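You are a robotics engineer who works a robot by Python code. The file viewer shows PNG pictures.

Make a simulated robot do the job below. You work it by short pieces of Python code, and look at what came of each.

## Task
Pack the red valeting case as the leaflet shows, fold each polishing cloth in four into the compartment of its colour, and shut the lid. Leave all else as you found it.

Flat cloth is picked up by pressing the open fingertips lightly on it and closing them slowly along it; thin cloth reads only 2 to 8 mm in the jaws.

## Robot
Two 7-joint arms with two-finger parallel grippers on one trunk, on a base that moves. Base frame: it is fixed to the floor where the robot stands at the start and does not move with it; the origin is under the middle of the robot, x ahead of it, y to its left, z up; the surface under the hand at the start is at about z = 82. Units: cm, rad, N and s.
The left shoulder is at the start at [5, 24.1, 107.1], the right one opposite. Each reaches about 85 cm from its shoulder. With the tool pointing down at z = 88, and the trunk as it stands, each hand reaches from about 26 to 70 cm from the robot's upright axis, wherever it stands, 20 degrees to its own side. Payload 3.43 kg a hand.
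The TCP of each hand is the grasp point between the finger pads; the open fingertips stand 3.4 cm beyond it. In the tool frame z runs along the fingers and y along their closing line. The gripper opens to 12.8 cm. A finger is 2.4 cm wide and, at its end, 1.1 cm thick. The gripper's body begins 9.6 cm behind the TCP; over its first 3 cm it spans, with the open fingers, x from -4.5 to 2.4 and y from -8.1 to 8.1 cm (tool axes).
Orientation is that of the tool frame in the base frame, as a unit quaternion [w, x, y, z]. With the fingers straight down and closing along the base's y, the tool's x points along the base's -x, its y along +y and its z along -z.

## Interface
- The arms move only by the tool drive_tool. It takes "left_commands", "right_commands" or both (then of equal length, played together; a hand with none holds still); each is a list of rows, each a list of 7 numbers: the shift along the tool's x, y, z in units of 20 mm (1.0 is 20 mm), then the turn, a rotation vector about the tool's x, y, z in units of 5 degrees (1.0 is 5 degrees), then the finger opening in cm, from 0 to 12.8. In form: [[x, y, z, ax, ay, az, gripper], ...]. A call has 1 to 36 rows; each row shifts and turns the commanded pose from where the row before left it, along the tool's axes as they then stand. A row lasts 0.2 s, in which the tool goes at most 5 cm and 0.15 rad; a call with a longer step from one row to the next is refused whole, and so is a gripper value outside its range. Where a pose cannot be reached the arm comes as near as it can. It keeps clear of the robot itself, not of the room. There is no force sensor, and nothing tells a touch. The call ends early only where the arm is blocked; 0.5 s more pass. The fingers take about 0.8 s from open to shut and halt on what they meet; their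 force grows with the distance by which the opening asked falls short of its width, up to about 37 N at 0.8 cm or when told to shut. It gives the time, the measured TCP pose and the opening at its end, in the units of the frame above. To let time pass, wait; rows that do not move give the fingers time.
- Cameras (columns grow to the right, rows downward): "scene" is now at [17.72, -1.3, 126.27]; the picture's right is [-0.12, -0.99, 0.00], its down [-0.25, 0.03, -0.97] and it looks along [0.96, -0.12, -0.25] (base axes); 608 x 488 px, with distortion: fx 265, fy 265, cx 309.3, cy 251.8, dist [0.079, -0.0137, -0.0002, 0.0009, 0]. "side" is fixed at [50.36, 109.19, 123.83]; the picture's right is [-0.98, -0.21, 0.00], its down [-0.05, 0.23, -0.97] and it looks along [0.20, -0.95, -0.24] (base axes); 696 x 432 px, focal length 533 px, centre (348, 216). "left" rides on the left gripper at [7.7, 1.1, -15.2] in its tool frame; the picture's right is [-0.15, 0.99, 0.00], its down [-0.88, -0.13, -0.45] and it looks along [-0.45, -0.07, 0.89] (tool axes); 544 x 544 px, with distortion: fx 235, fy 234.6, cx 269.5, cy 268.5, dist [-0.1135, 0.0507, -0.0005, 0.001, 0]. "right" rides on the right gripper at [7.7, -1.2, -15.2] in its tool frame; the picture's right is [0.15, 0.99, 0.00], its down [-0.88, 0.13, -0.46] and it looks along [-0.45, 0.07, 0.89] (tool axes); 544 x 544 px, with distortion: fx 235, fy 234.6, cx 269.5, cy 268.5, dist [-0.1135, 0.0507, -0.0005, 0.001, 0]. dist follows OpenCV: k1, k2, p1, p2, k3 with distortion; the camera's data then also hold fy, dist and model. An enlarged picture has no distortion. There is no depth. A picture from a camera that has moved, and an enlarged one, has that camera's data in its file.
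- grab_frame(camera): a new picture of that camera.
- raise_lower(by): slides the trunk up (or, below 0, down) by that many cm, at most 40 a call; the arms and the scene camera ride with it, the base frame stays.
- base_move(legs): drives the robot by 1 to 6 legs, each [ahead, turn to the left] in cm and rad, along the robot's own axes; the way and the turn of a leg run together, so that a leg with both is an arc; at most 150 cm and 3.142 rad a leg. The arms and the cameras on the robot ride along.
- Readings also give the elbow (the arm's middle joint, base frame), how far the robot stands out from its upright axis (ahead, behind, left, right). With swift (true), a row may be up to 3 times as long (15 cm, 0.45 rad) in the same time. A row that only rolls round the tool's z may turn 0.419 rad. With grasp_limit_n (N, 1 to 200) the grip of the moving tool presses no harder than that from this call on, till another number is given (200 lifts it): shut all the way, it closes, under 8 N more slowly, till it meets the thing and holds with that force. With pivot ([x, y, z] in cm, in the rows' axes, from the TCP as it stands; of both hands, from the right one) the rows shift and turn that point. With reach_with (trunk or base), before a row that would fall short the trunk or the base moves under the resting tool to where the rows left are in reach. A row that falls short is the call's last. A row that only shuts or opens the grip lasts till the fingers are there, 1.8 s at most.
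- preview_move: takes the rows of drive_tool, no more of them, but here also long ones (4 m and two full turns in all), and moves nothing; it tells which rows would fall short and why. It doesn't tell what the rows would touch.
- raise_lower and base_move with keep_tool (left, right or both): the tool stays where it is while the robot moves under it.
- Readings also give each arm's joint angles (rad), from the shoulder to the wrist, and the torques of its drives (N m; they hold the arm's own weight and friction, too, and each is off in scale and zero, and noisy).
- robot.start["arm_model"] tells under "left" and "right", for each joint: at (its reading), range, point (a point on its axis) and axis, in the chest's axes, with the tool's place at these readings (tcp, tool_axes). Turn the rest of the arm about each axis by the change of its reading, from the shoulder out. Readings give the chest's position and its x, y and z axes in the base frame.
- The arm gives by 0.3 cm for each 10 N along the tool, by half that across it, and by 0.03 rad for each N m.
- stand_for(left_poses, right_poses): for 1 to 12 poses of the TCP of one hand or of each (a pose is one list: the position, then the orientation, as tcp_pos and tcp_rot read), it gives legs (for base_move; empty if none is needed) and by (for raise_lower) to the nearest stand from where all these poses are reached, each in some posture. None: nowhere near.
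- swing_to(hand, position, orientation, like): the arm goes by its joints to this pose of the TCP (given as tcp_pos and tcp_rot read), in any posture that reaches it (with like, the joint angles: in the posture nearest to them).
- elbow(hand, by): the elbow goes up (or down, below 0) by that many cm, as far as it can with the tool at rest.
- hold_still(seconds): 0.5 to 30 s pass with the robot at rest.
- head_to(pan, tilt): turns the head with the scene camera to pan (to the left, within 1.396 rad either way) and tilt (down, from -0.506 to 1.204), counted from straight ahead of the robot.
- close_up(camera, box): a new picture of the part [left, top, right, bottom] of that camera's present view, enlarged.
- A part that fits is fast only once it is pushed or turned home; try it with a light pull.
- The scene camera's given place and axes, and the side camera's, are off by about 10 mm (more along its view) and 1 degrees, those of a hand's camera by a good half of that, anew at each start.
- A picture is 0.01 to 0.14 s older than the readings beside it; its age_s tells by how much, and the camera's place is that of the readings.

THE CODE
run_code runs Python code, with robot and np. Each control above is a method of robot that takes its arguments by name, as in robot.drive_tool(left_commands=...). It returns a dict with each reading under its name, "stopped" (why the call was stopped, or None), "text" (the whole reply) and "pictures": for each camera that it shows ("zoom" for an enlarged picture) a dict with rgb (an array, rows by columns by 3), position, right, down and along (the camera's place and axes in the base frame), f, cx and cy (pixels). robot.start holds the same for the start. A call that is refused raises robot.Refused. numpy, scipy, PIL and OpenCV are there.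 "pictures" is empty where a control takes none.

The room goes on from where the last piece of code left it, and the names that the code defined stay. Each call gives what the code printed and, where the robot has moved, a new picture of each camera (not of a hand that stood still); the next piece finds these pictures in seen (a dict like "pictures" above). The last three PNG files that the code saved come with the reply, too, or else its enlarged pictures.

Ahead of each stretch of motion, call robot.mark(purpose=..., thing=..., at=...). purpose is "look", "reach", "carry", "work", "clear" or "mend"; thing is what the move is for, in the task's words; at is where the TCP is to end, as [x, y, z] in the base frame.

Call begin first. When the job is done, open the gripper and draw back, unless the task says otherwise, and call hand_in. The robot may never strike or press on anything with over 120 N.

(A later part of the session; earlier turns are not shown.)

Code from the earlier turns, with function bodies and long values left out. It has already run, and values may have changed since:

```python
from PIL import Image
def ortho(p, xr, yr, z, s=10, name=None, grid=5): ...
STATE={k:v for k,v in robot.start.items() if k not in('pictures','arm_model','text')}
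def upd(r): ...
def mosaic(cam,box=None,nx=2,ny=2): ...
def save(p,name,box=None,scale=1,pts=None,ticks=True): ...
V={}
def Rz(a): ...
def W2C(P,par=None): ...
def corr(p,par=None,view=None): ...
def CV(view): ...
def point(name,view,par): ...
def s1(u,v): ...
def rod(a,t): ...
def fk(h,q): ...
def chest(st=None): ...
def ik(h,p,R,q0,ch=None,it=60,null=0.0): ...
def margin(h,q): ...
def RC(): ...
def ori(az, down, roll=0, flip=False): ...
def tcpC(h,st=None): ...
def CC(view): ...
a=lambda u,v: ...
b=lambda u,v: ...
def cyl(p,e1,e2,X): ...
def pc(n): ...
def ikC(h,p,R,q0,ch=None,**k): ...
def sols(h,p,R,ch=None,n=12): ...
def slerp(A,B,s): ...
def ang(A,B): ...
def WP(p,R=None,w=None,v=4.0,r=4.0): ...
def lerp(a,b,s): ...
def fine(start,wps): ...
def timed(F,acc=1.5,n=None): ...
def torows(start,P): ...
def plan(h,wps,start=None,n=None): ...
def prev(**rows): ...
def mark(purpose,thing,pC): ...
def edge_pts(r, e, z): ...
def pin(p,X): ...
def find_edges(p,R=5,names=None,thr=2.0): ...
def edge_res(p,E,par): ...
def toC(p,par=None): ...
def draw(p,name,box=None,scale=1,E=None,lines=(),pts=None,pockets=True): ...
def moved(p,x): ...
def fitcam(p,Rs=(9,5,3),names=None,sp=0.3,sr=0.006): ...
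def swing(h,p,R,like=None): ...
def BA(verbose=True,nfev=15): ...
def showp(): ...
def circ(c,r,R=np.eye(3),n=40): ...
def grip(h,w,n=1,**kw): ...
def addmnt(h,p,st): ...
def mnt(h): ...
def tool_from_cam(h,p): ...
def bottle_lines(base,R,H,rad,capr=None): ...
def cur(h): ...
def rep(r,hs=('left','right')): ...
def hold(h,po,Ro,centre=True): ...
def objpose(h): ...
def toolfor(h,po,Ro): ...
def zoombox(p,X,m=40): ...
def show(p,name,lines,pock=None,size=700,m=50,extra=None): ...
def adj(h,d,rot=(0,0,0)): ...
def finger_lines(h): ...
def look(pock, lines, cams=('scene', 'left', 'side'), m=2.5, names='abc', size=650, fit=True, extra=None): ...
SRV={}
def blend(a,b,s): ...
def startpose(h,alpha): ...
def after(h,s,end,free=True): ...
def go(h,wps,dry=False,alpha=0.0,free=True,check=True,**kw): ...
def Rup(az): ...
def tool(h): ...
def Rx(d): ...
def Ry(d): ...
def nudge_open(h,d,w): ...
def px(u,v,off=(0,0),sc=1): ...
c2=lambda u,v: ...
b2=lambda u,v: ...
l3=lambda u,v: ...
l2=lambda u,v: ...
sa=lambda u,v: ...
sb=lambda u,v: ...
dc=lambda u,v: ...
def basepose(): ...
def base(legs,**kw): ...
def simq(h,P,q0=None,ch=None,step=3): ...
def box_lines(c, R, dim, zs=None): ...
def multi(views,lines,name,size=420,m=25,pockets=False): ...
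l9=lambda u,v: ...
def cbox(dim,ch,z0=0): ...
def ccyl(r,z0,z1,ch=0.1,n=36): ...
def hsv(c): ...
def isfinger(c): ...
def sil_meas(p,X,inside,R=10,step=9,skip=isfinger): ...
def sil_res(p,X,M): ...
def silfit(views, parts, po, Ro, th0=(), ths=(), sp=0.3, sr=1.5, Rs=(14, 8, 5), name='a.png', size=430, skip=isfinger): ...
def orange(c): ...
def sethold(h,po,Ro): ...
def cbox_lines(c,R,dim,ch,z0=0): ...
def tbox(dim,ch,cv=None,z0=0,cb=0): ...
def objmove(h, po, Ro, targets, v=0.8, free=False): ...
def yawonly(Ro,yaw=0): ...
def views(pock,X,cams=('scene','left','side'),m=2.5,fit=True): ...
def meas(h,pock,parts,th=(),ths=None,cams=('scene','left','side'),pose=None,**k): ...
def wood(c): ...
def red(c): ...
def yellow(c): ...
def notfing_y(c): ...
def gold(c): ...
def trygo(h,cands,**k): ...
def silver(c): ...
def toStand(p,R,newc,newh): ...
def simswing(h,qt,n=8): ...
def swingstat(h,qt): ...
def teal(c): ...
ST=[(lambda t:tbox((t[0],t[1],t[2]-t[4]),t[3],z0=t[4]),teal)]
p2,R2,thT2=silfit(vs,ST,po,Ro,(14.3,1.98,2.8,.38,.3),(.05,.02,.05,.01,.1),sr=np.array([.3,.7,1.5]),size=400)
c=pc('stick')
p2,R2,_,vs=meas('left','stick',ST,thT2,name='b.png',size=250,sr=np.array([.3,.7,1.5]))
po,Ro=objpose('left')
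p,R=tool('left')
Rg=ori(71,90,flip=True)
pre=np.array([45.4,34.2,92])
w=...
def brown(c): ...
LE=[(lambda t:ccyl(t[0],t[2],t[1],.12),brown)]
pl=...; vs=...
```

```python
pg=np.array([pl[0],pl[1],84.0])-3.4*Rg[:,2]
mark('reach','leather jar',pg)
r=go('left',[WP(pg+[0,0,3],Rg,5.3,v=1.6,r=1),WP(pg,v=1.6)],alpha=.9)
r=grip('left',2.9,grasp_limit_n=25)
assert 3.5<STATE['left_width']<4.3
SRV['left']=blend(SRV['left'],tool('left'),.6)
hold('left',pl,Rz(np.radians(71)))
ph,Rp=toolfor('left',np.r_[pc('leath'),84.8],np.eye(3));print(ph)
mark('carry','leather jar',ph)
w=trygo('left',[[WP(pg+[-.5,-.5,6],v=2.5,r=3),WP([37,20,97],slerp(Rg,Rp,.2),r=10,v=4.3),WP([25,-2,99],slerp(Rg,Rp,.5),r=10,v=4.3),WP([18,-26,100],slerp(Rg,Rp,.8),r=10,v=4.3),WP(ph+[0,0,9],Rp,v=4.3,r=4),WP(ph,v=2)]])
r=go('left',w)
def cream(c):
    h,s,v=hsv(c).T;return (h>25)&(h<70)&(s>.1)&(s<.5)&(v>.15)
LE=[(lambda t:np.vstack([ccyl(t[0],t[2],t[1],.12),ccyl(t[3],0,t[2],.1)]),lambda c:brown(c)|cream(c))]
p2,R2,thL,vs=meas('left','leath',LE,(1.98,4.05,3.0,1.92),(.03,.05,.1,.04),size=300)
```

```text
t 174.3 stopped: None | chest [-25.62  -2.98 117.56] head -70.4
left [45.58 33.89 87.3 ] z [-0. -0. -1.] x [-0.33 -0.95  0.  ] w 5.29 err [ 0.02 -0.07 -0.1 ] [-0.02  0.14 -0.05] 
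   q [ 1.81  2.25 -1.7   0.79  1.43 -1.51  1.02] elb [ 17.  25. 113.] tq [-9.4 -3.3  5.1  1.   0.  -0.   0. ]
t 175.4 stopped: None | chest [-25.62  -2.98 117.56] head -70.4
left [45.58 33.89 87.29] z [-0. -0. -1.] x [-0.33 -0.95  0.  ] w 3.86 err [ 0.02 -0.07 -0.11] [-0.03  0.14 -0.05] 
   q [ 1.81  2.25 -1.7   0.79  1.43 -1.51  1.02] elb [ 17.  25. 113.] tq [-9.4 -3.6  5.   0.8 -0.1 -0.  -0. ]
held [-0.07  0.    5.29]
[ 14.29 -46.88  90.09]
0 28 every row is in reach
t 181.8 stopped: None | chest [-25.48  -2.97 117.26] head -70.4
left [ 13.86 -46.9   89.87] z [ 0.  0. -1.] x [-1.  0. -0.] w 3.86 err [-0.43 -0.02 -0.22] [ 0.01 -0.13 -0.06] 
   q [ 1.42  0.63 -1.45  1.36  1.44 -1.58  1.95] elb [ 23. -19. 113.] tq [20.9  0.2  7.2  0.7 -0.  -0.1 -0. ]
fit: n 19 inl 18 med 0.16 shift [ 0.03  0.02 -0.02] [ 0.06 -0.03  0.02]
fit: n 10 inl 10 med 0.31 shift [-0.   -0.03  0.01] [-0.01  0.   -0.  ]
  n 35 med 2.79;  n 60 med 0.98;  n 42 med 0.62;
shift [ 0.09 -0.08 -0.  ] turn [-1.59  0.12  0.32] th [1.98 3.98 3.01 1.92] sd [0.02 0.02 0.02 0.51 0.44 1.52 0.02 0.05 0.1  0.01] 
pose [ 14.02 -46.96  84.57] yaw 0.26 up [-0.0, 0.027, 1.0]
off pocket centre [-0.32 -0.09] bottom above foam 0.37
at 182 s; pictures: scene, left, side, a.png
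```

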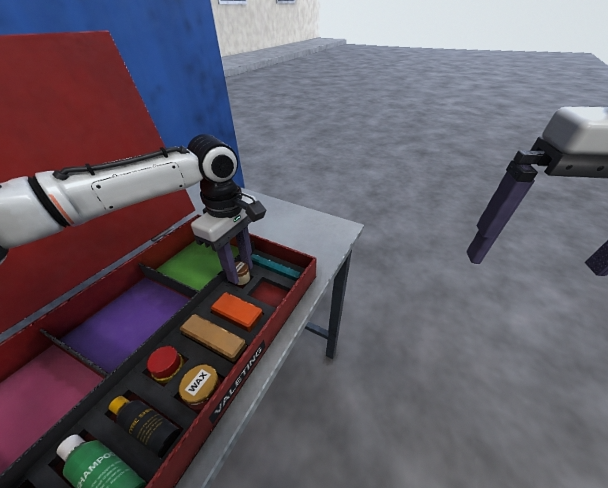

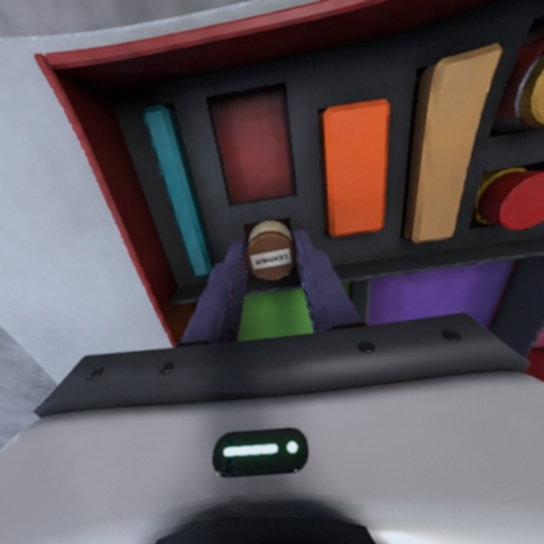

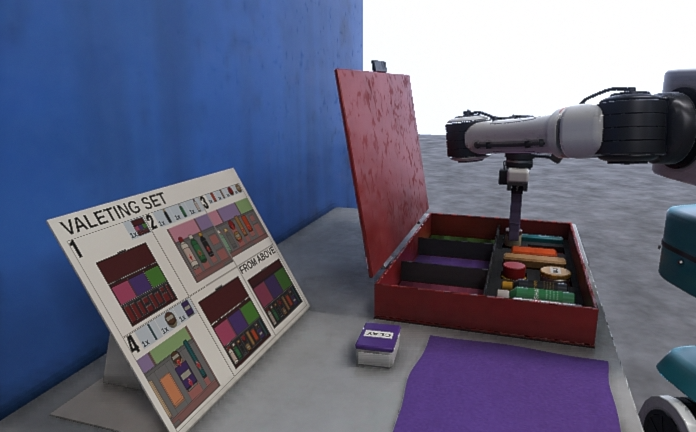

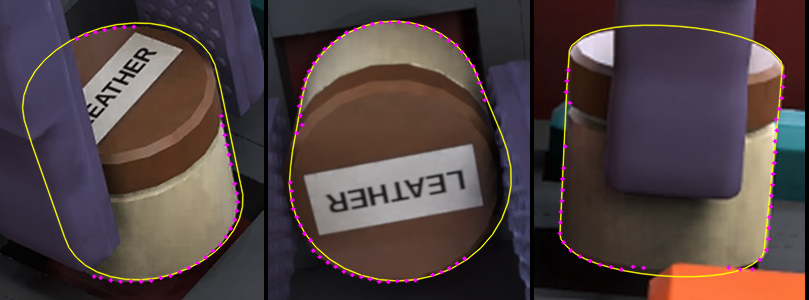

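```python
c=pc('leath')
r=objmove('left',p2,R2,[(np.r_[c,84.42],R2)])
po,Ro=objpose('left');vs=views('leath',LE[0][0](thL)@Ro.T+po,m=6)
p2,R2,_=silfit(vs,LE,po,Ro,thL,np.full(4,.01),sr=np.array([.3,.5,1]),size=200,name='b.png',Rs=(10,6,4));print(p2[:2]-c,p2[2])
assert np.abs(p2[:2]-c).max()<.25
r=objmove('left',p2,R2,[(np.r_[c,84.3],R2),(np.r_[c,82.85],R2)],v=.6)
po,Ro=objpose('left');print(po)
LK=look('leath',[circ(po+[0,0,4],1.98),circ(po+[0,0,3],1.98)],cams=('scene','side'),size=350,names='ac')
```

```text
t 182.3 stopped: None | chest [-25.47  -2.96 117.26] head -70.4
left [ 14.18 -46.88  89.72] z [ 0.  0. -1.] x [-1.  0. -0.] w 3.86 err [-0.   -0.07  0.01] [ 0.01  0.02 -0.04] 
   q [ 1.42  0.63 -1.45  1.36  1.44 -1.58  1.94] elb [ 23. -18. 113.] tq [20.   0.3  7.2  0.6  0.   0.1 -0. ]
fit: n 31 inl 31 med 0.3 shift [ 0.03  0.01 -0.02] [ 0.06 -0.02  0.01]
fit: n 13 inl 13 med 0.2 shift [ 0.09 -0.03  0.02] [-0.01 -0.03  0.  ]
  n 22 med 1.93;  n 30 med 0.85;  n 26 med 0.53;
shift [0.02 0.05 0.04] turn [-0.   -0.01  0.08] th [1.98 3.98 3.01 1.92] sd [0.02 0.03 0.04 0.29 0.44 1.01 0.01 0.01 0.01 0.01] 
pose [ 14.36 -46.9   84.47] yaw 0.30 up [-0.0, 0.027, 1.0]
[ 0.01 -0.03] 84.46635469079179
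t 183.3 stopped: None | chest [-25.48  -2.98 117.26] head -70.4
left [ 14.28 -46.8   88.19] z [-0. -0. -1.] x [-1.  0.  0.] w 3.86 err [0.11 0.05 0.08] [-0.14  0.07 -0.02] 
   q [ 1.39  0.63 -1.45  1.36  1.42 -1.55  1.94] elb [ 23. -18. 113.] tq [19.6  0.4  6.7  0.7  0.  -0.3 -0.1]
[ 14.45 -46.83  82.93]
fit: n 12 inl 12 med 0.23 shift [ 0.02  0.03 -0.01] [ 0.05 -0.02  0.03]
a.png off [116, 62] sc 0.91
c.png off [185, 67] sc 1.08
at 183 s; pictures: scene, left, side, b.png, a.png, c.png
```

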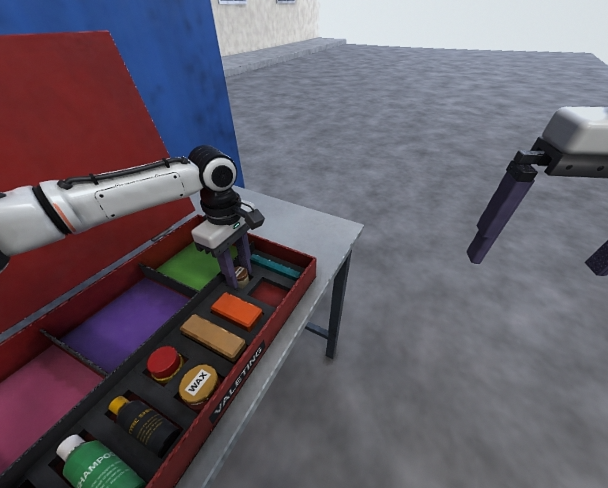

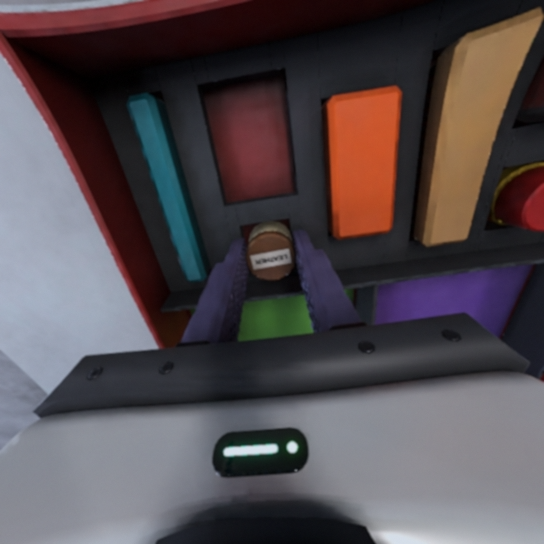

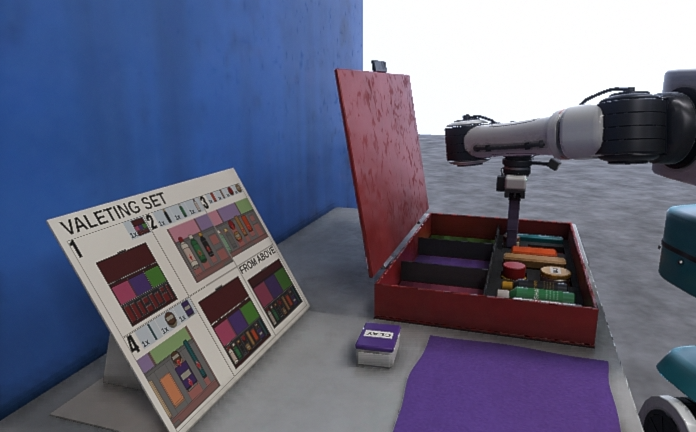

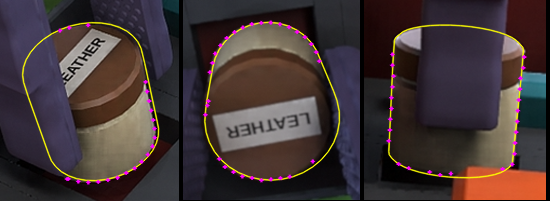

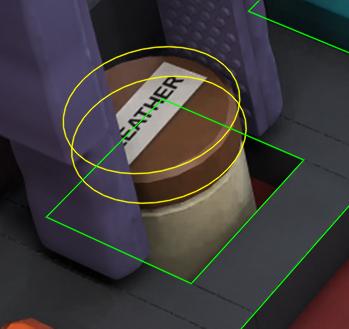

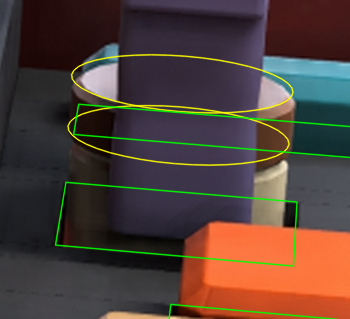

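```python
mark('clear','leather jar',tool('left')[0]+[0,0,8])
r=grip('left',4.8)
p,R=tool('left')
Rg=ori(93.7,90,flip=True);pre=np.array([32.4,13.0,91.8])
mark('reach','clay box',pre)
w=trygo('left',[[WP(p+[0,0,9],v=3,r=4),WP([19,-26,99],slerp(R,Rg,.3),6,r=14,v=4.3),WP([a,-1,98],slerp(R,Rg,.7),7,r=8,v=4.3),WP(pre+[-1,-1,3],Rg,7.4,v=4.3,r=2),WP(pre,v=2)] for a in (25,27)])
r=go('left',w)
def purple(c):
    h,s,v=hsv(c).T;return (h>245)&(h<285)&(s>.45)&(v>.2)
CL=[(lambda t:tbox((t[0],t[1],t[2]-t[4]),t[3],z0=t[4]),purple)]
pcl,Rcl,thC,vs=meas('left',None,CL,(8.2,5.72,3.6,.12,2.9),(.1,.1,.05,.02,.1),cams=('left','side'),pose=(np.array([32.4,13.0,82]),Rz(np.radians(93.7))),sp=np.array([.5,.5,.01]),sr=np.array([.02,.02,2]),size=300,Rs=(22,12,6),skip=None)
```

```text
t 184.0 stopped: None | chest [-25.49  -2.96 117.26] head -70.4
left [ 14.3  -46.77  88.18] z [-0.  0. -1.] x [-1.  0.  0.] w 4.77 err [0.13 0.08 0.07] [-0.13  0.07 -0.01] 
   q [ 1.39  0.63 -1.45  1.36  1.42 -1.55  1.94] elb [ 23. -18. 113.] tq [20.7 -0.4  6.9  0.5 -0.  -0.   0. ]
0 20 left hand would fall short: row 19, 20 (row 19: joint 2, 6 at its end (1 is at the shoulder); short by 1.6 cm and 0.017 rad; another posture of the ar
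1 20 left hand would fall short: row 19 (row 19: joint 2, 6 at its end (1 is at the shoulder); short by 1.1 cm and 0.017 rad; another posture of the arm re
Traceback (most recent call last):
  File "code81", line 7, in <module>
    w=trygo('left',[[WP(p+[0,0,9],v=3,r=4),WP([19,-26,99],slerp(R,Rg,.3),6,r=14,v=4.3),WP([a,-1,98],slerp(R,Rg,.7),7,r=8,v=4.3),WP(pre+[-1,-1,3],Rg,7.4,v=4.3,r=2),WP(pre,v=2)] for a in (25,27)])
  File "code68", line 6, in trygo
    raise RuntimeError('none in reach')
RuntimeError: none in reach
at 184 s; pictures: scene, left, side
```

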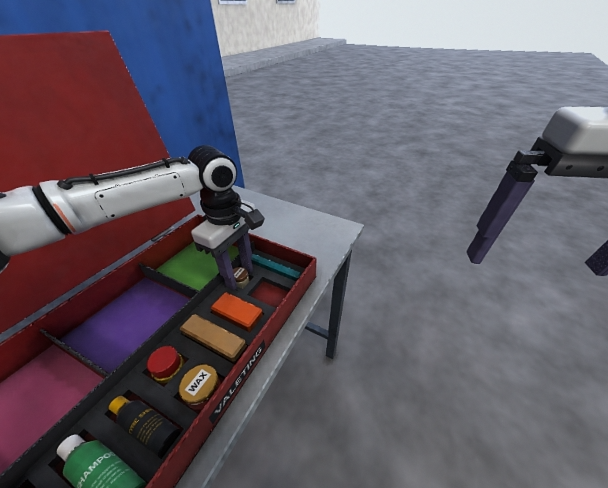

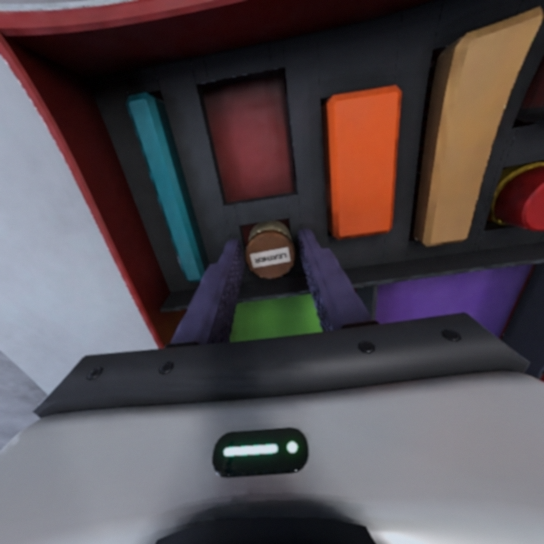

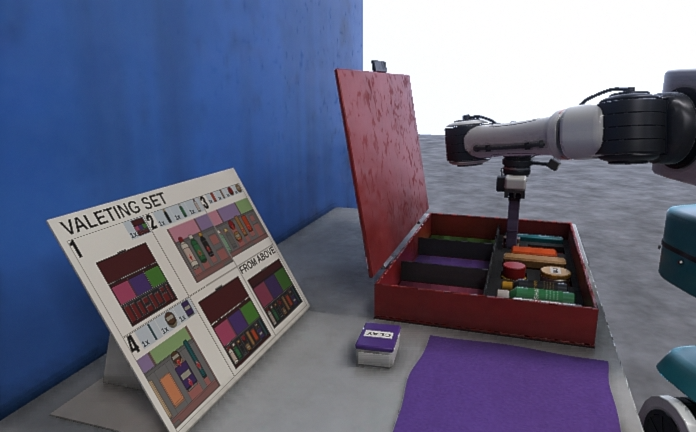

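```python
Rg=ori(93.7,80,flip=True);pre=np.array([32.4,13.0,85.6])-6*Rg[:,2]
mark('reach','clay box',pre)
w=trygo('left',[[WP(p+[0,0,9],v=3,r=4),WP([19,-26,99],slerp(R,Rg,.3),6,r=14,v=4.3),WP([a,-1,97],slerp(R,Rg,.7),7,r=8,v=4.3),WP(pre+[-.5,-1.5,2],Rg,7.4,v=4.3,r=2),WP(pre,v=2)] for a in (25,27)])
r=go('left',w)
def purple(c):
    h,s,v=hsv(c).T;return (h>245)&(h<285)&(s>.45)&(v>.2)
CL=[(lambda t:tbox((t[0],t[1],t[2]-t[4]),t[3],z0=t[4]),purple)]
pcl,Rcl,thC,vs=meas('left',None,CL,(8.2,5.72,3.6,.12,2.9),(.1,.1,.05,.02,.1),cams=('left','side'),pose=(np.array([32.4,13.0,82]),Rz(np.radians(93.7))),sp=np.array([.5,.5,.01]),sr=np.array([.02,.02,2]),size=300,Rs=(22,12,6),skip=None)
```

```text
0 20 every row is in reach
t 188.5 stopped: None | chest [-25.48  -2.96 117.31] head -70.4
left [32.36 12.11 91.35] z [-0.01  0.17 -0.98] x [ 0.06 -0.98 -0.17] w 7.27 err [-0.11  0.15 -0.16] [-0.03 -0.03 -0.21] 
   q [ 1.49  2.45 -1.65  2.07  1.45 -1.57  2.48] elb [ 11.  29. 119.] tq [-6.2  0.7  6.8  0.1 -0.3 -0.1  0. ]
  n 118 med 0.37;  n 93 med 0.51;
shift [ 0.22  0.   -0.  ] turn [-0.    0.    1.32] th [8.1  5.75 3.5  0.14 2.84] sd [0.01 0.01 0.01 0.02 0.02 0.18 0.04 0.02 0.02 0.04 0.02] 
pose [32.62 13.   82.  ] yaw 95.02 up [0.0, 0.0, 1.0]
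at 188 s; pictures: scene, left, side, a.png
```

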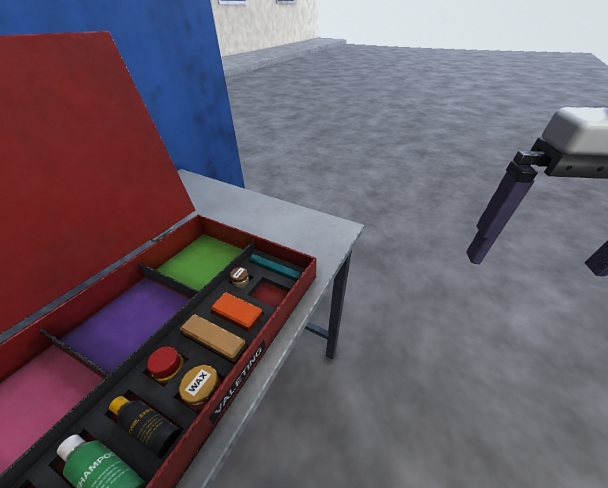

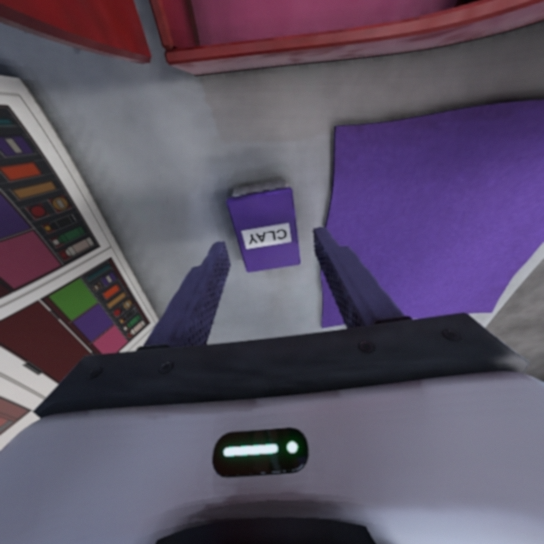

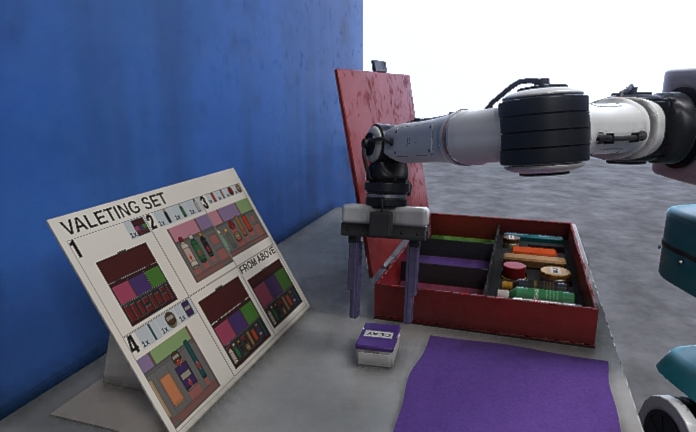

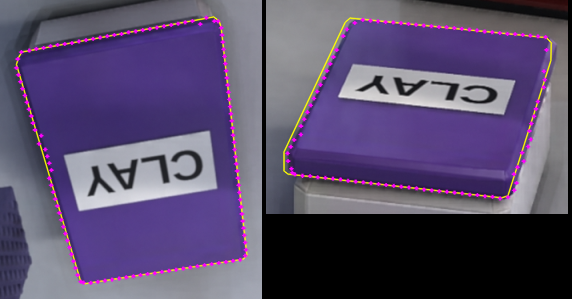

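```python
Rg=ori(95,80,flip=True);pg=np.array([pcl[0]+.03,pcl[1]+.2,83.85])-3.4*Rg[:,2]
mark('reach','clay box',pg)
r=go('left',[WP(pg-2.5*Rg[:,2],Rg,7.1,v=1.6,r=1),WP(pg,v=1.6)],alpha=.9)
r=grip('left',4.7,grasp_limit_n=25)
assert 5.3<STATE['left_width']<6.1
SRV['left']=blend(SRV['left'],tool('left'),.6)
hold('left',pcl,Rcl)
ph,Rp=toolfor('left',np.r_[pc('clay'),84.9],np.eye(3));print(ph)
mark('carry','clay box',ph)
w=trygo('left',[[WP(pg+[-.3,-1,7],v=2.5,r=3),WP([a,-1,99],slerp(Rg,Rp,.3),r=8,v=4.3),WP([17,-26,100],slerp(Rg,Rp,.7),r=10,v=4.3),WP(ph+[0,0,9],Rp,v=4.3,r=4),WP(ph,v=2)] for a in (25,27)])
r=go('left',w)
po,Ro=objpose('left');vs=views('clay',CL[0][0](thC)@Ro.T+po,m=5)
def purple(c):
    h,s,v=hsv(c).T;return (h>245)&(h<285)&(s>.42)&(v>.15)
def fing2(c):
    h,s,v=hsv(c).T;return (h>225)&(h<300)&(s>.2)
CL=[(lambda t:tbox((t[0],t[1],t[2]-t[4]),t[3],z0=t[4]),purple)]
p2,R2,thC2=silfit(vs,CL,po,Ro,thC,np.full(5,.03),sr=np.array([.4,.7,1.5]),size=330,Rs=(10,6,4),skip=fing2);print(p2[:2]-pc('clay'),p2[2])
```

```text
t 189.7 stopped: None | chest [-25.49  -2.96 117.31] head -70.4
left [32.75 12.52 87.27] z [-0.02  0.17 -0.98] x [ 0.09 -0.98 -0.17] w 7.07 err [ 0.05 -0.09  0.07] [0.06 0.08 0.39] 
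   q [ 1.51  2.41 -1.79  2.02  1.4  -1.46  2.52] elb [ 12.  29. 118.] tq [-5.8  0.3  6.7  0.3 -0.1 -0.2 -0. ]
t 190.8 stopped: None | chest [-25.49  -2.97 117.31] head -70.4
left [32.62 12.49 87.23] z [-0.02  0.17 -0.98] x [ 0.09 -0.98 -0.17] w 5.75 err [-0.08 -0.13  0.03] [0.04 0.1  0.05] 
   q [ 1.51  2.42 -1.79  2.02  1.39 -1.46  2.51] elb [ 12.  29. 119.] tq [-6.1  0.6  6.4  0.5 -0.3 -0.2  0. ]
held [0.41 0.   5.24]
[  5.7  -46.86  90.13]
0 23 every row is in reach
t 195.8 stopped: None | chest [-25.72  -3.   117.15] head -70.4
left [  5.77 -46.91  89.9 ] z [ 0.18  0.   -0.98] x [-0.98 -0.   -0.18] w 5.75 err [ 0.07 -0.04 -0.22] [ 0.14 -0.13  0.03] 
   q [ 1.52  0.44 -1.62  1.48  1.4  -1.61  2.27] elb [ 19. -23. 116.] tq [20.7  0.   7.6  0.2 -0.3 -0.1  0. ]
fit: n 25 inl 24 med 0.36 shift [ 0.03  0.03 -0.01] [ 0.07 -0.01  0.  ]
fit: n 13 inl 10 med 0.25 shift [-0.    0.08  0.02] [ 0.03 -0.    0.  ]
  n 34 med 0.76;  n 51 med 0.49;  n 18 med 0.53;
shift [-0.    0.05  0.09] turn [ 0.07 -0.04  0.02] th [8.1  5.75 3.5  0.14 2.84] sd [0.03 0.03 0.04 0.37 0.34 0.37 0.03 0.03 0.03 0.03 0.03] 
pose [  6.29 -46.84  84.76] yaw 0.04 up [-0.003, -0.004, 1.0]
[0.08 0.02] 84.76395335564658
at 196 s; pictures: scene, left, side, a.png
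```

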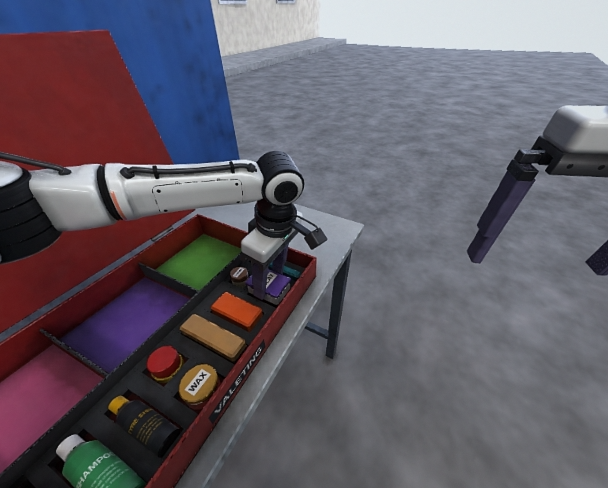

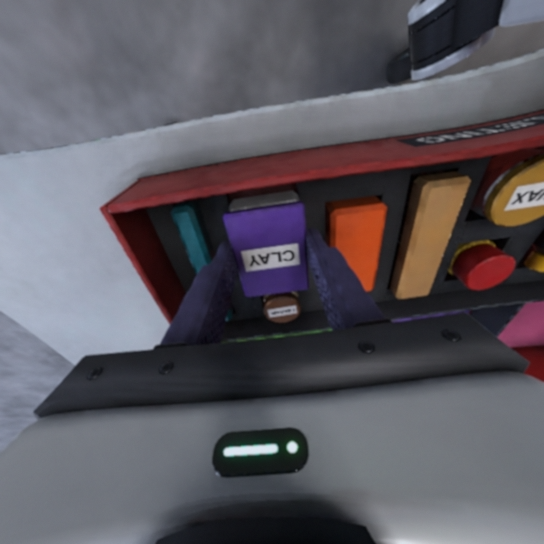

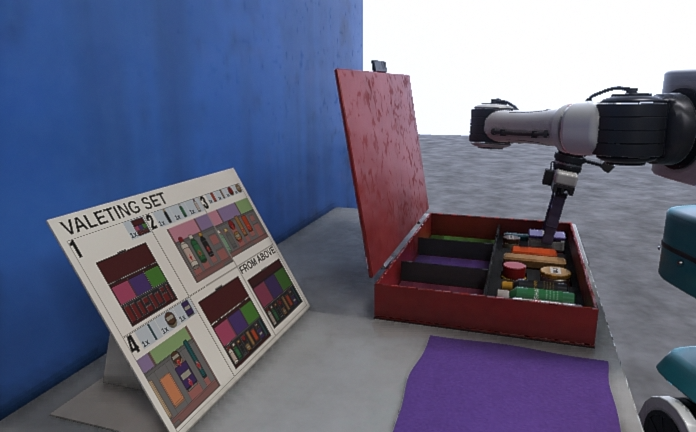

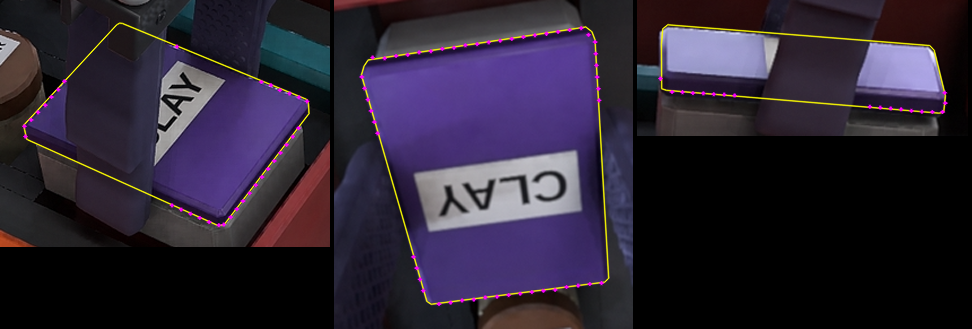

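```python
c=pc('clay')
r=objmove('left',p2,R2,[(np.r_[c,84.35],yawonly(R2)),(np.r_[c,82.88],yawonly(R2))],v=.6)
po,Ro=objpose('left');print(po)
LK=look('clay',cbox_lines(po,Ro,thC[:3],.14)[:1],cams=('scene','side'),size=400,names='ac')
```

```text
t 197.0 stopped: None | chest [-25.73  -3.   117.15] head -70.4
left [  5.6  -46.84  88.14] z [ 0.18  0.01 -0.98] x [-0.98 -0.   -0.18] w 5.75 err [-0.09  0.09  0.12] [ 0.04 -0.01  0.05] 
   q [ 1.49  0.43 -1.64  1.47  1.38 -1.58  2.28] elb [ 19. -23. 115.] tq [20.  -0.4  7.4 -0.  -0.3 -0.1 -0. ]
[  6.12 -46.76  83.  ]
a.png off [64, 38] sc 0.83
c.png off [81, 63] sc 0.76
at 197 s; pictures: scene, left, side, a.png, c.png
```

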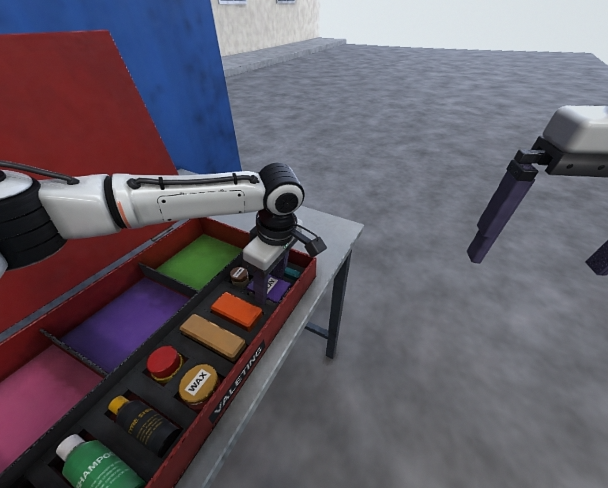

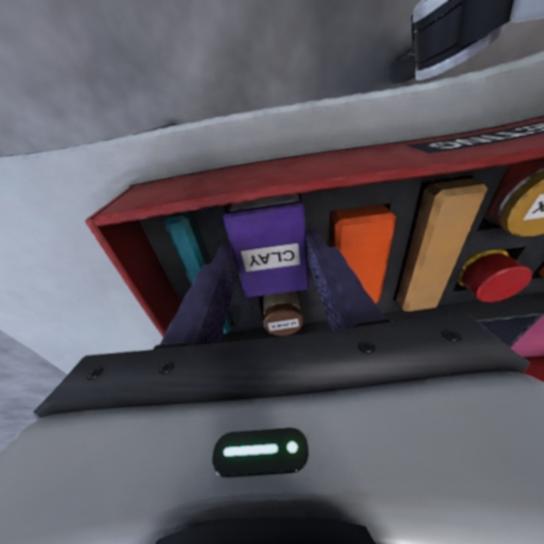

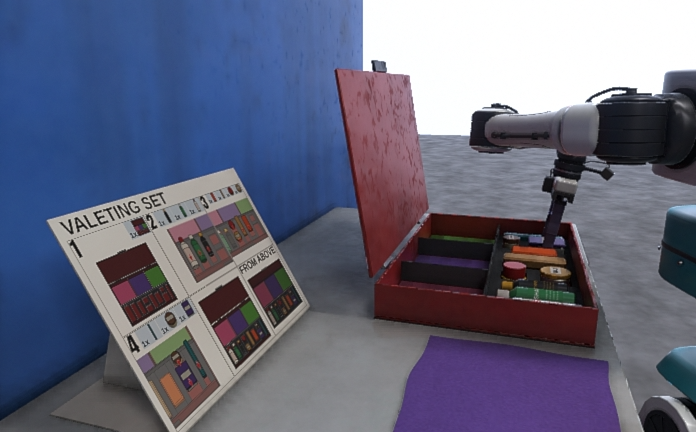

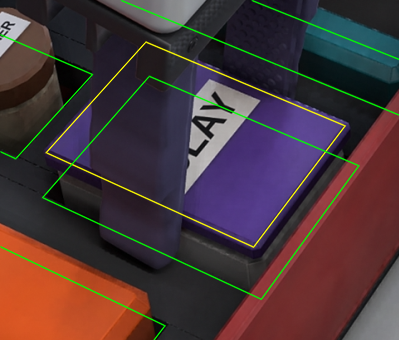

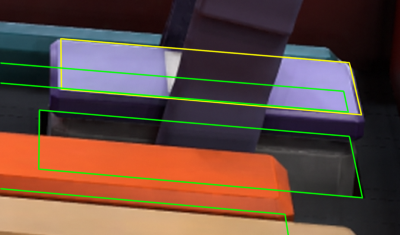

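```python
mark('clear','clay box',tool('left')[0]+[-3,4,14])
r=grip('left',6.6)
p,R=tool('left');bx,by,bh=basepose()
pe=Rz(np.radians(bh))@[43,10,0]+[bx,by,103]
w=trygo('left',[[WP(p+[-.7,0,8],v=2.5,r=3),WP(pe+[3,-3,-1],ori(bh+170,90),5,v=4.3,r=6),WP(pe,ori(bh+90,90),4.0,v=4.3)]])
r=go('left',w)
V['S13']=mosaic('scene',[40,200,340,488],2,2);save(V['S13'],'a.png',scale=.8)
```

```text
t 197.7 stopped: None | chest [-25.74  -2.99 117.15] head -70.4
left [  5.61 -46.85  88.1 ] z [ 0.18  0.   -0.98] x [-0.98 -0.   -0.18] w 6.65 err [-0.08  0.07  0.08] [-0.01 -0.01  0.04] 
   q [ 1.49  0.43 -1.64  1.47  1.37 -1.58  2.28] elb [ 19. -23. 115.] tq [20.4 -0.6  6.8  0.2 -0.2 -0.1  0. ]
0 24 every row is in reach
t 203.1 stopped: None | chest [-25.64  -2.88 117.31] head -70.4
left [ -1.91 -40.11 102.84] z [ 0. -0. -1.] x [0.94 0.34 0.  ] w 4.44 err [-0.    0.04 -0.16] [-0.18 -0.12  0.21] 
   q [ 1.64  0.5  -1.36  1.78  1.68 -1.8  -0.27] elb [ 21. -22. 120.] tq [18.  -0.4  6.8 -0.7 -0.1 -0.  -0. ]
at 203 s; pictures: scene, left, side, a.png
```

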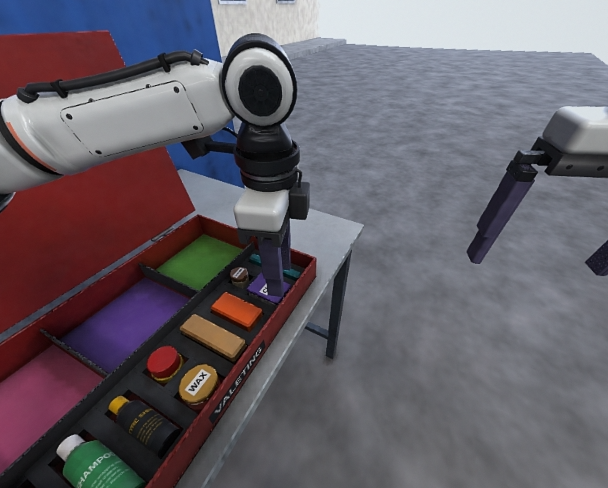

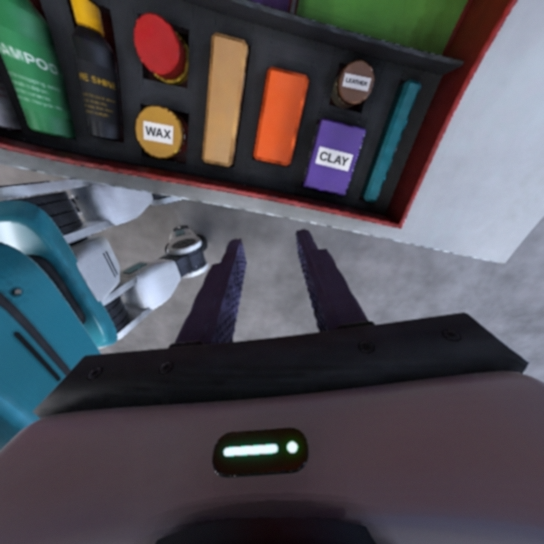

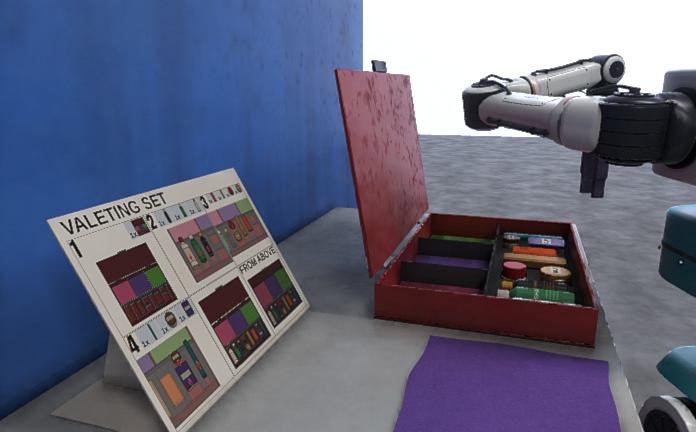

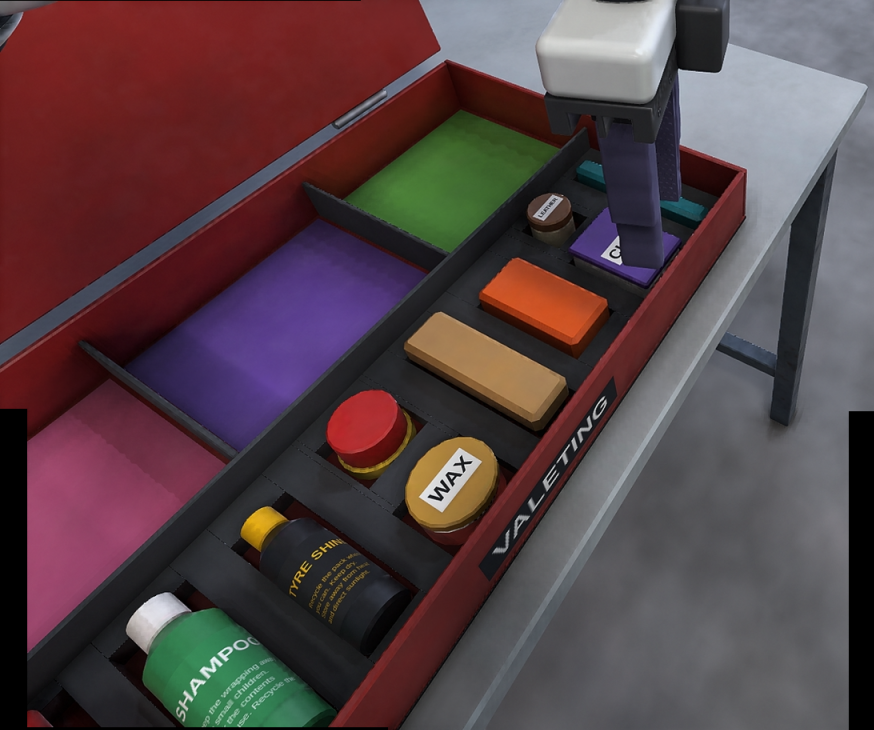

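```python
bx,by,bh=basepose();tgt=np.array([-29.5,34.0])
d=tgt-[bx,by];mh=np.degrees(np.arctan2(-d[1],-d[0]));dth=np.radians(2*(mh-bh));Larc=np.linalg.norm(d)*(dth/2)/np.sin(dth/2);print(mh,dth,Larc)
mark('reach','purple cloth',[24,18,86])
r=base([[-Larc,dth],[0,-np.radians(bh)-dth]])
upd(robot.head_to(pan=0.0,tilt=0.85))
rep(r,['right'])
ortho(CC('G10'),(28,58),(53,84),83.5,s=24,grid=2,name='a.png');
```

```text
-84.0242307154598 -0.4750797679767274 37.43014661033253
t 209.6 stopped: None | chest [-29.33  32.31 117.28] head 0.5
left [ 13.59  42.5  102.93] z [-0.  0. -1.] x [-0.01  1.    0.  ] w 4.02  
   q [ 1.64  0.5  -1.36  1.77  1.68 -1.8  -0.28] elb [  3.  70. 120.] tq [18.5 -0.9  6.9 -1.2 -0.1 -0.1  0. ]
[49.5, 28.0, 43.3, 52.4]
t 210.7 stopped: None | chest [-29.32  32.33 117.28] head 0.6
right [ 15.73   8.72 110.04] z [ 0. -0. -1.] x [-1.   -0.01 -0.  ] w 12.83  
   q [ 1.71  0.81 -1.22  1.72 -1.4   2.   -2.18] elb [ -1. -13. 121.] tq [11.7 -2.1  5.4 -1.4 -0.1 -0.1 -0.1]
at 211 s; pictures: scene, right, left, side, a.png
```

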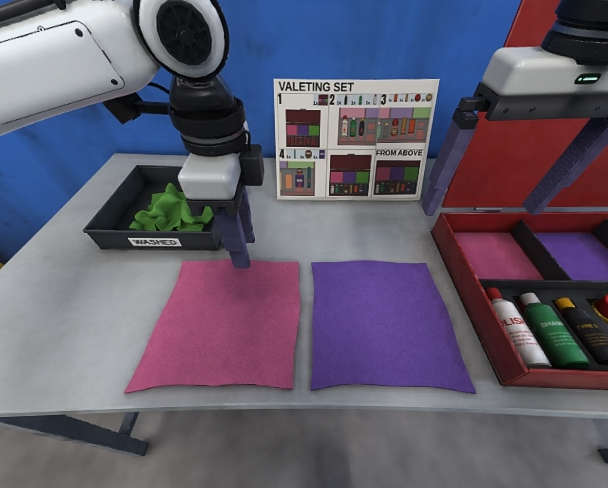

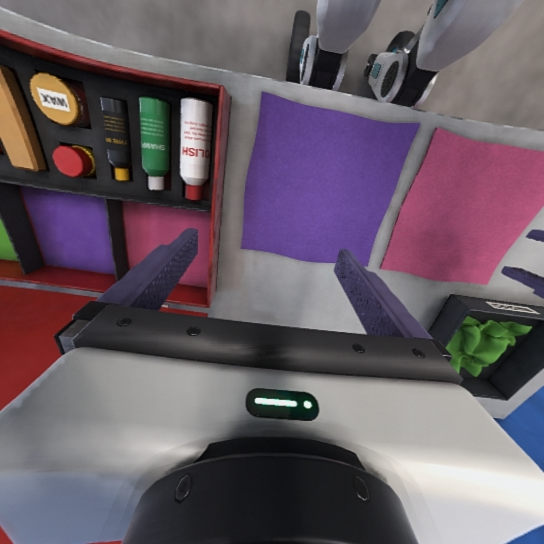

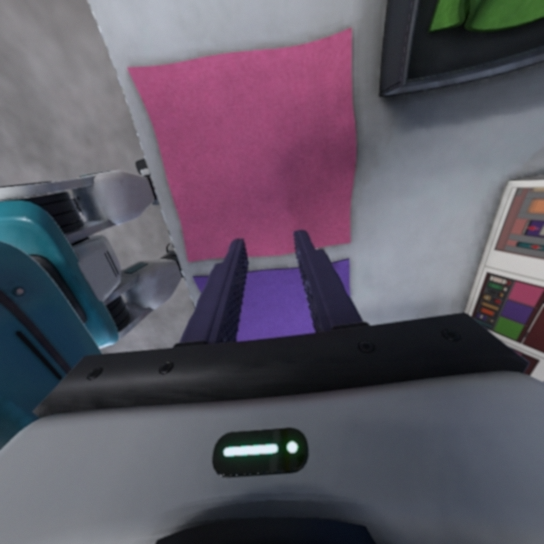

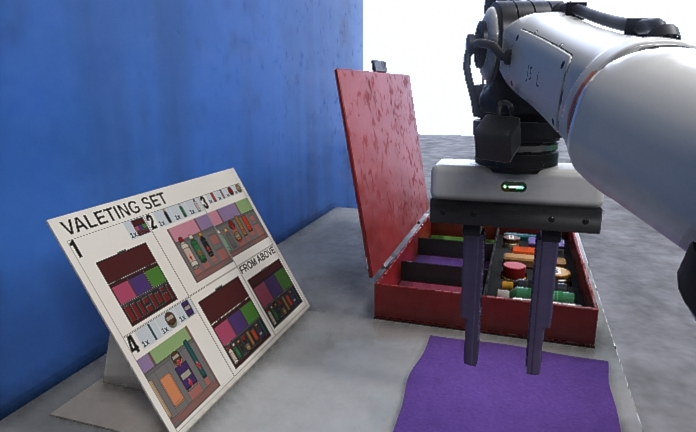

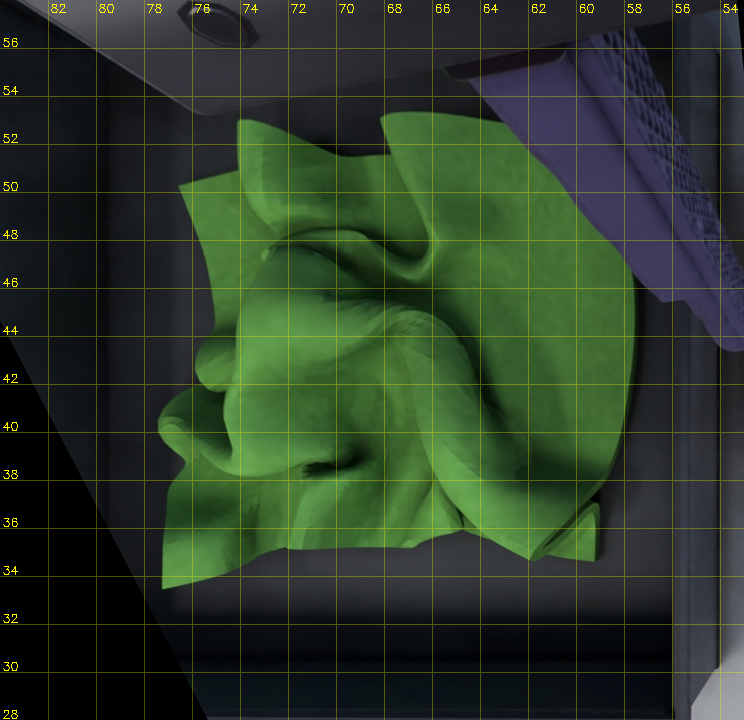

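```python
V['S14']=mosaic('scene',[70,140,608,420],4,2)
V['R14']=mosaic('right',[0,30,544,300],4,2)
for v in('S14','R14'):
    q,E,x=fitcam(CC(v))
im1=ortho(CC('S14'),(-6,32),(-3,66),82.4,s=16,grid=2);im2=ortho(CC('R14'),(-6,32),(-3,66),82.4,s=16,grid=2)
Image.fromarray(np.vstack([im1,im2])).save('a.png')
```

```text
fit: n 37 inl 36 med 0.17 shift [ 0.   -0.06  0.  ] [-0.08  0.03 -0.03]
fit: n 79 inl 74 med 0.3 shift [-0.09 -0.22 -0.07] [-0.18 -0.    0.14]
at 211 s; pictures: a.png
```

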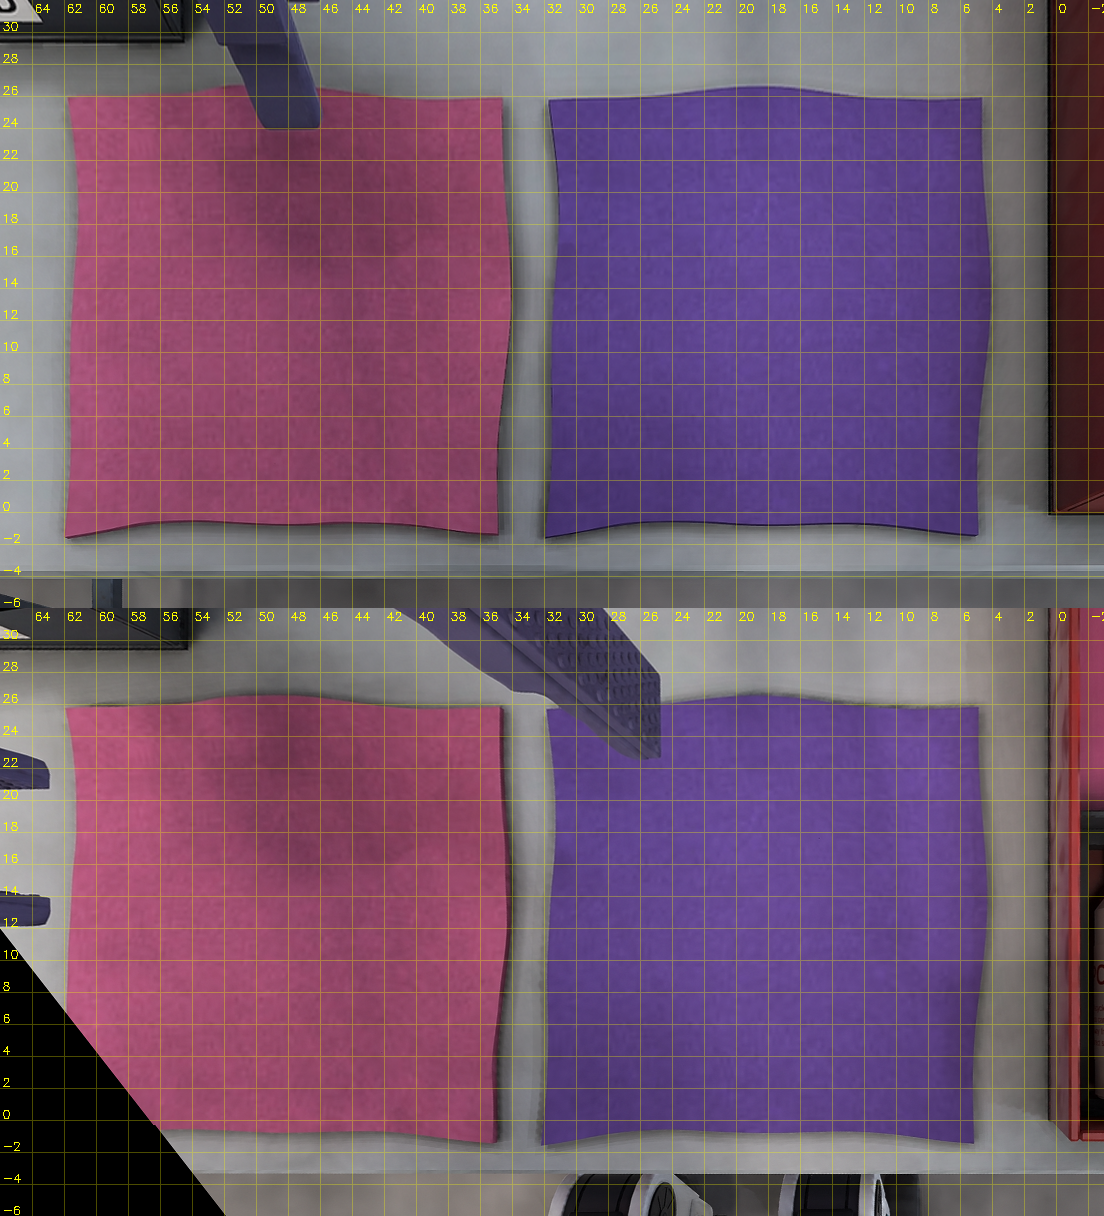

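```python
def run2(Ps,starts,free=True,check=True,quiet=False,**kw):
    # Ps: dict hand -> list of poses (p,R,w), equal length
    rows={h:torows(starts[h],Ps[h]) for h in Ps};n=len(next(iter(rows.values())))
    if check:
        tx=prev(**{h:v[:36] for h,v in rows.items()})
        if 'every row is in reach' not in tx: print(n,'rows:',tx);raise RuntimeError('not in reach')
    if check=='only': print(n,'rows ok');return
    for i in range(0,n,36):
        r=upd(robot.drive_tool(**{h+'_commands':v[i:i+36] for h,v in rows.items()},**kw))
        if r['stopped']: print(r['text']);break
    for h in Ps:
        after(h,starts[h],Ps[h][-1],free)
        if r['stopped']: SRV.pop(h)
    rep(r,list(Ps));return r
def go2(W,alpha=0.0,acc=1.5,**kw):
    st={h:startpose(h,alpha) for h in W};F={h:fine(st[h],W[h]) for h in W}
    n=max(len(timed(F[h],acc)) for h in W)
    return run2({h:timed(F[h],acc,n=n) for h in W},st,**kw)
def tipT(tip,R): return np.array(tip,float)-3.4*R[:,2]
def tipof(h):
    p,R=tool(h);return p+3.4*R[:,2]
RA=Ry(3)@ori(90,90)
vL,vR=28.7,7.9;uE=25.8;w0=4.8;uc=uE+.3-w0/2
mark('reach','purple cloth',[uc,18,86])
r=go2({'left':[WP(tipT([uc,vL,90],RA),RA,w0,r=3),WP(tipT([uc,vL,84.5],RA),v=2)],'right':[WP(tipT([uc,vR,92],RA),RA,w0,r=3),WP(tipT([uc,vR,84.5],RA),v=2)]})
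```

```text
t 214.7 stopped: None | chest [-29.32  32.33 117.33] head 0.6
left [23.79 28.58 87.99] z [-0.05 -0.   -1.  ] x [-0.01  1.   -0.  ] w 4.73 err [-0.08 -0.12  0.09] [-0.03  0.07  0.29] 
   q [ 1.45 -0.1  -1.56  0.85  1.51 -1.54 -0.62] elb [  6.  52. 113.] tq [20.7 -0.7  5.1  0.7  0.  -0.   0. ]
right [23.72  7.88 87.81] z [-0.05  0.   -1.  ] x [-0.  1.  0.] w 4.79 err [-0.16 -0.02 -0.09] [ 0.11 -0.05  0.05] 
   q [ 1.55  0.7  -1.72  1.4  -1.52  1.44 -0.87] elb [  1. -10. 116.] tq [13.4 -0.8  5.8 -0.7 -0.1 -0.1 -0.1]
at 215 s; pictures: scene, right, left, side
```

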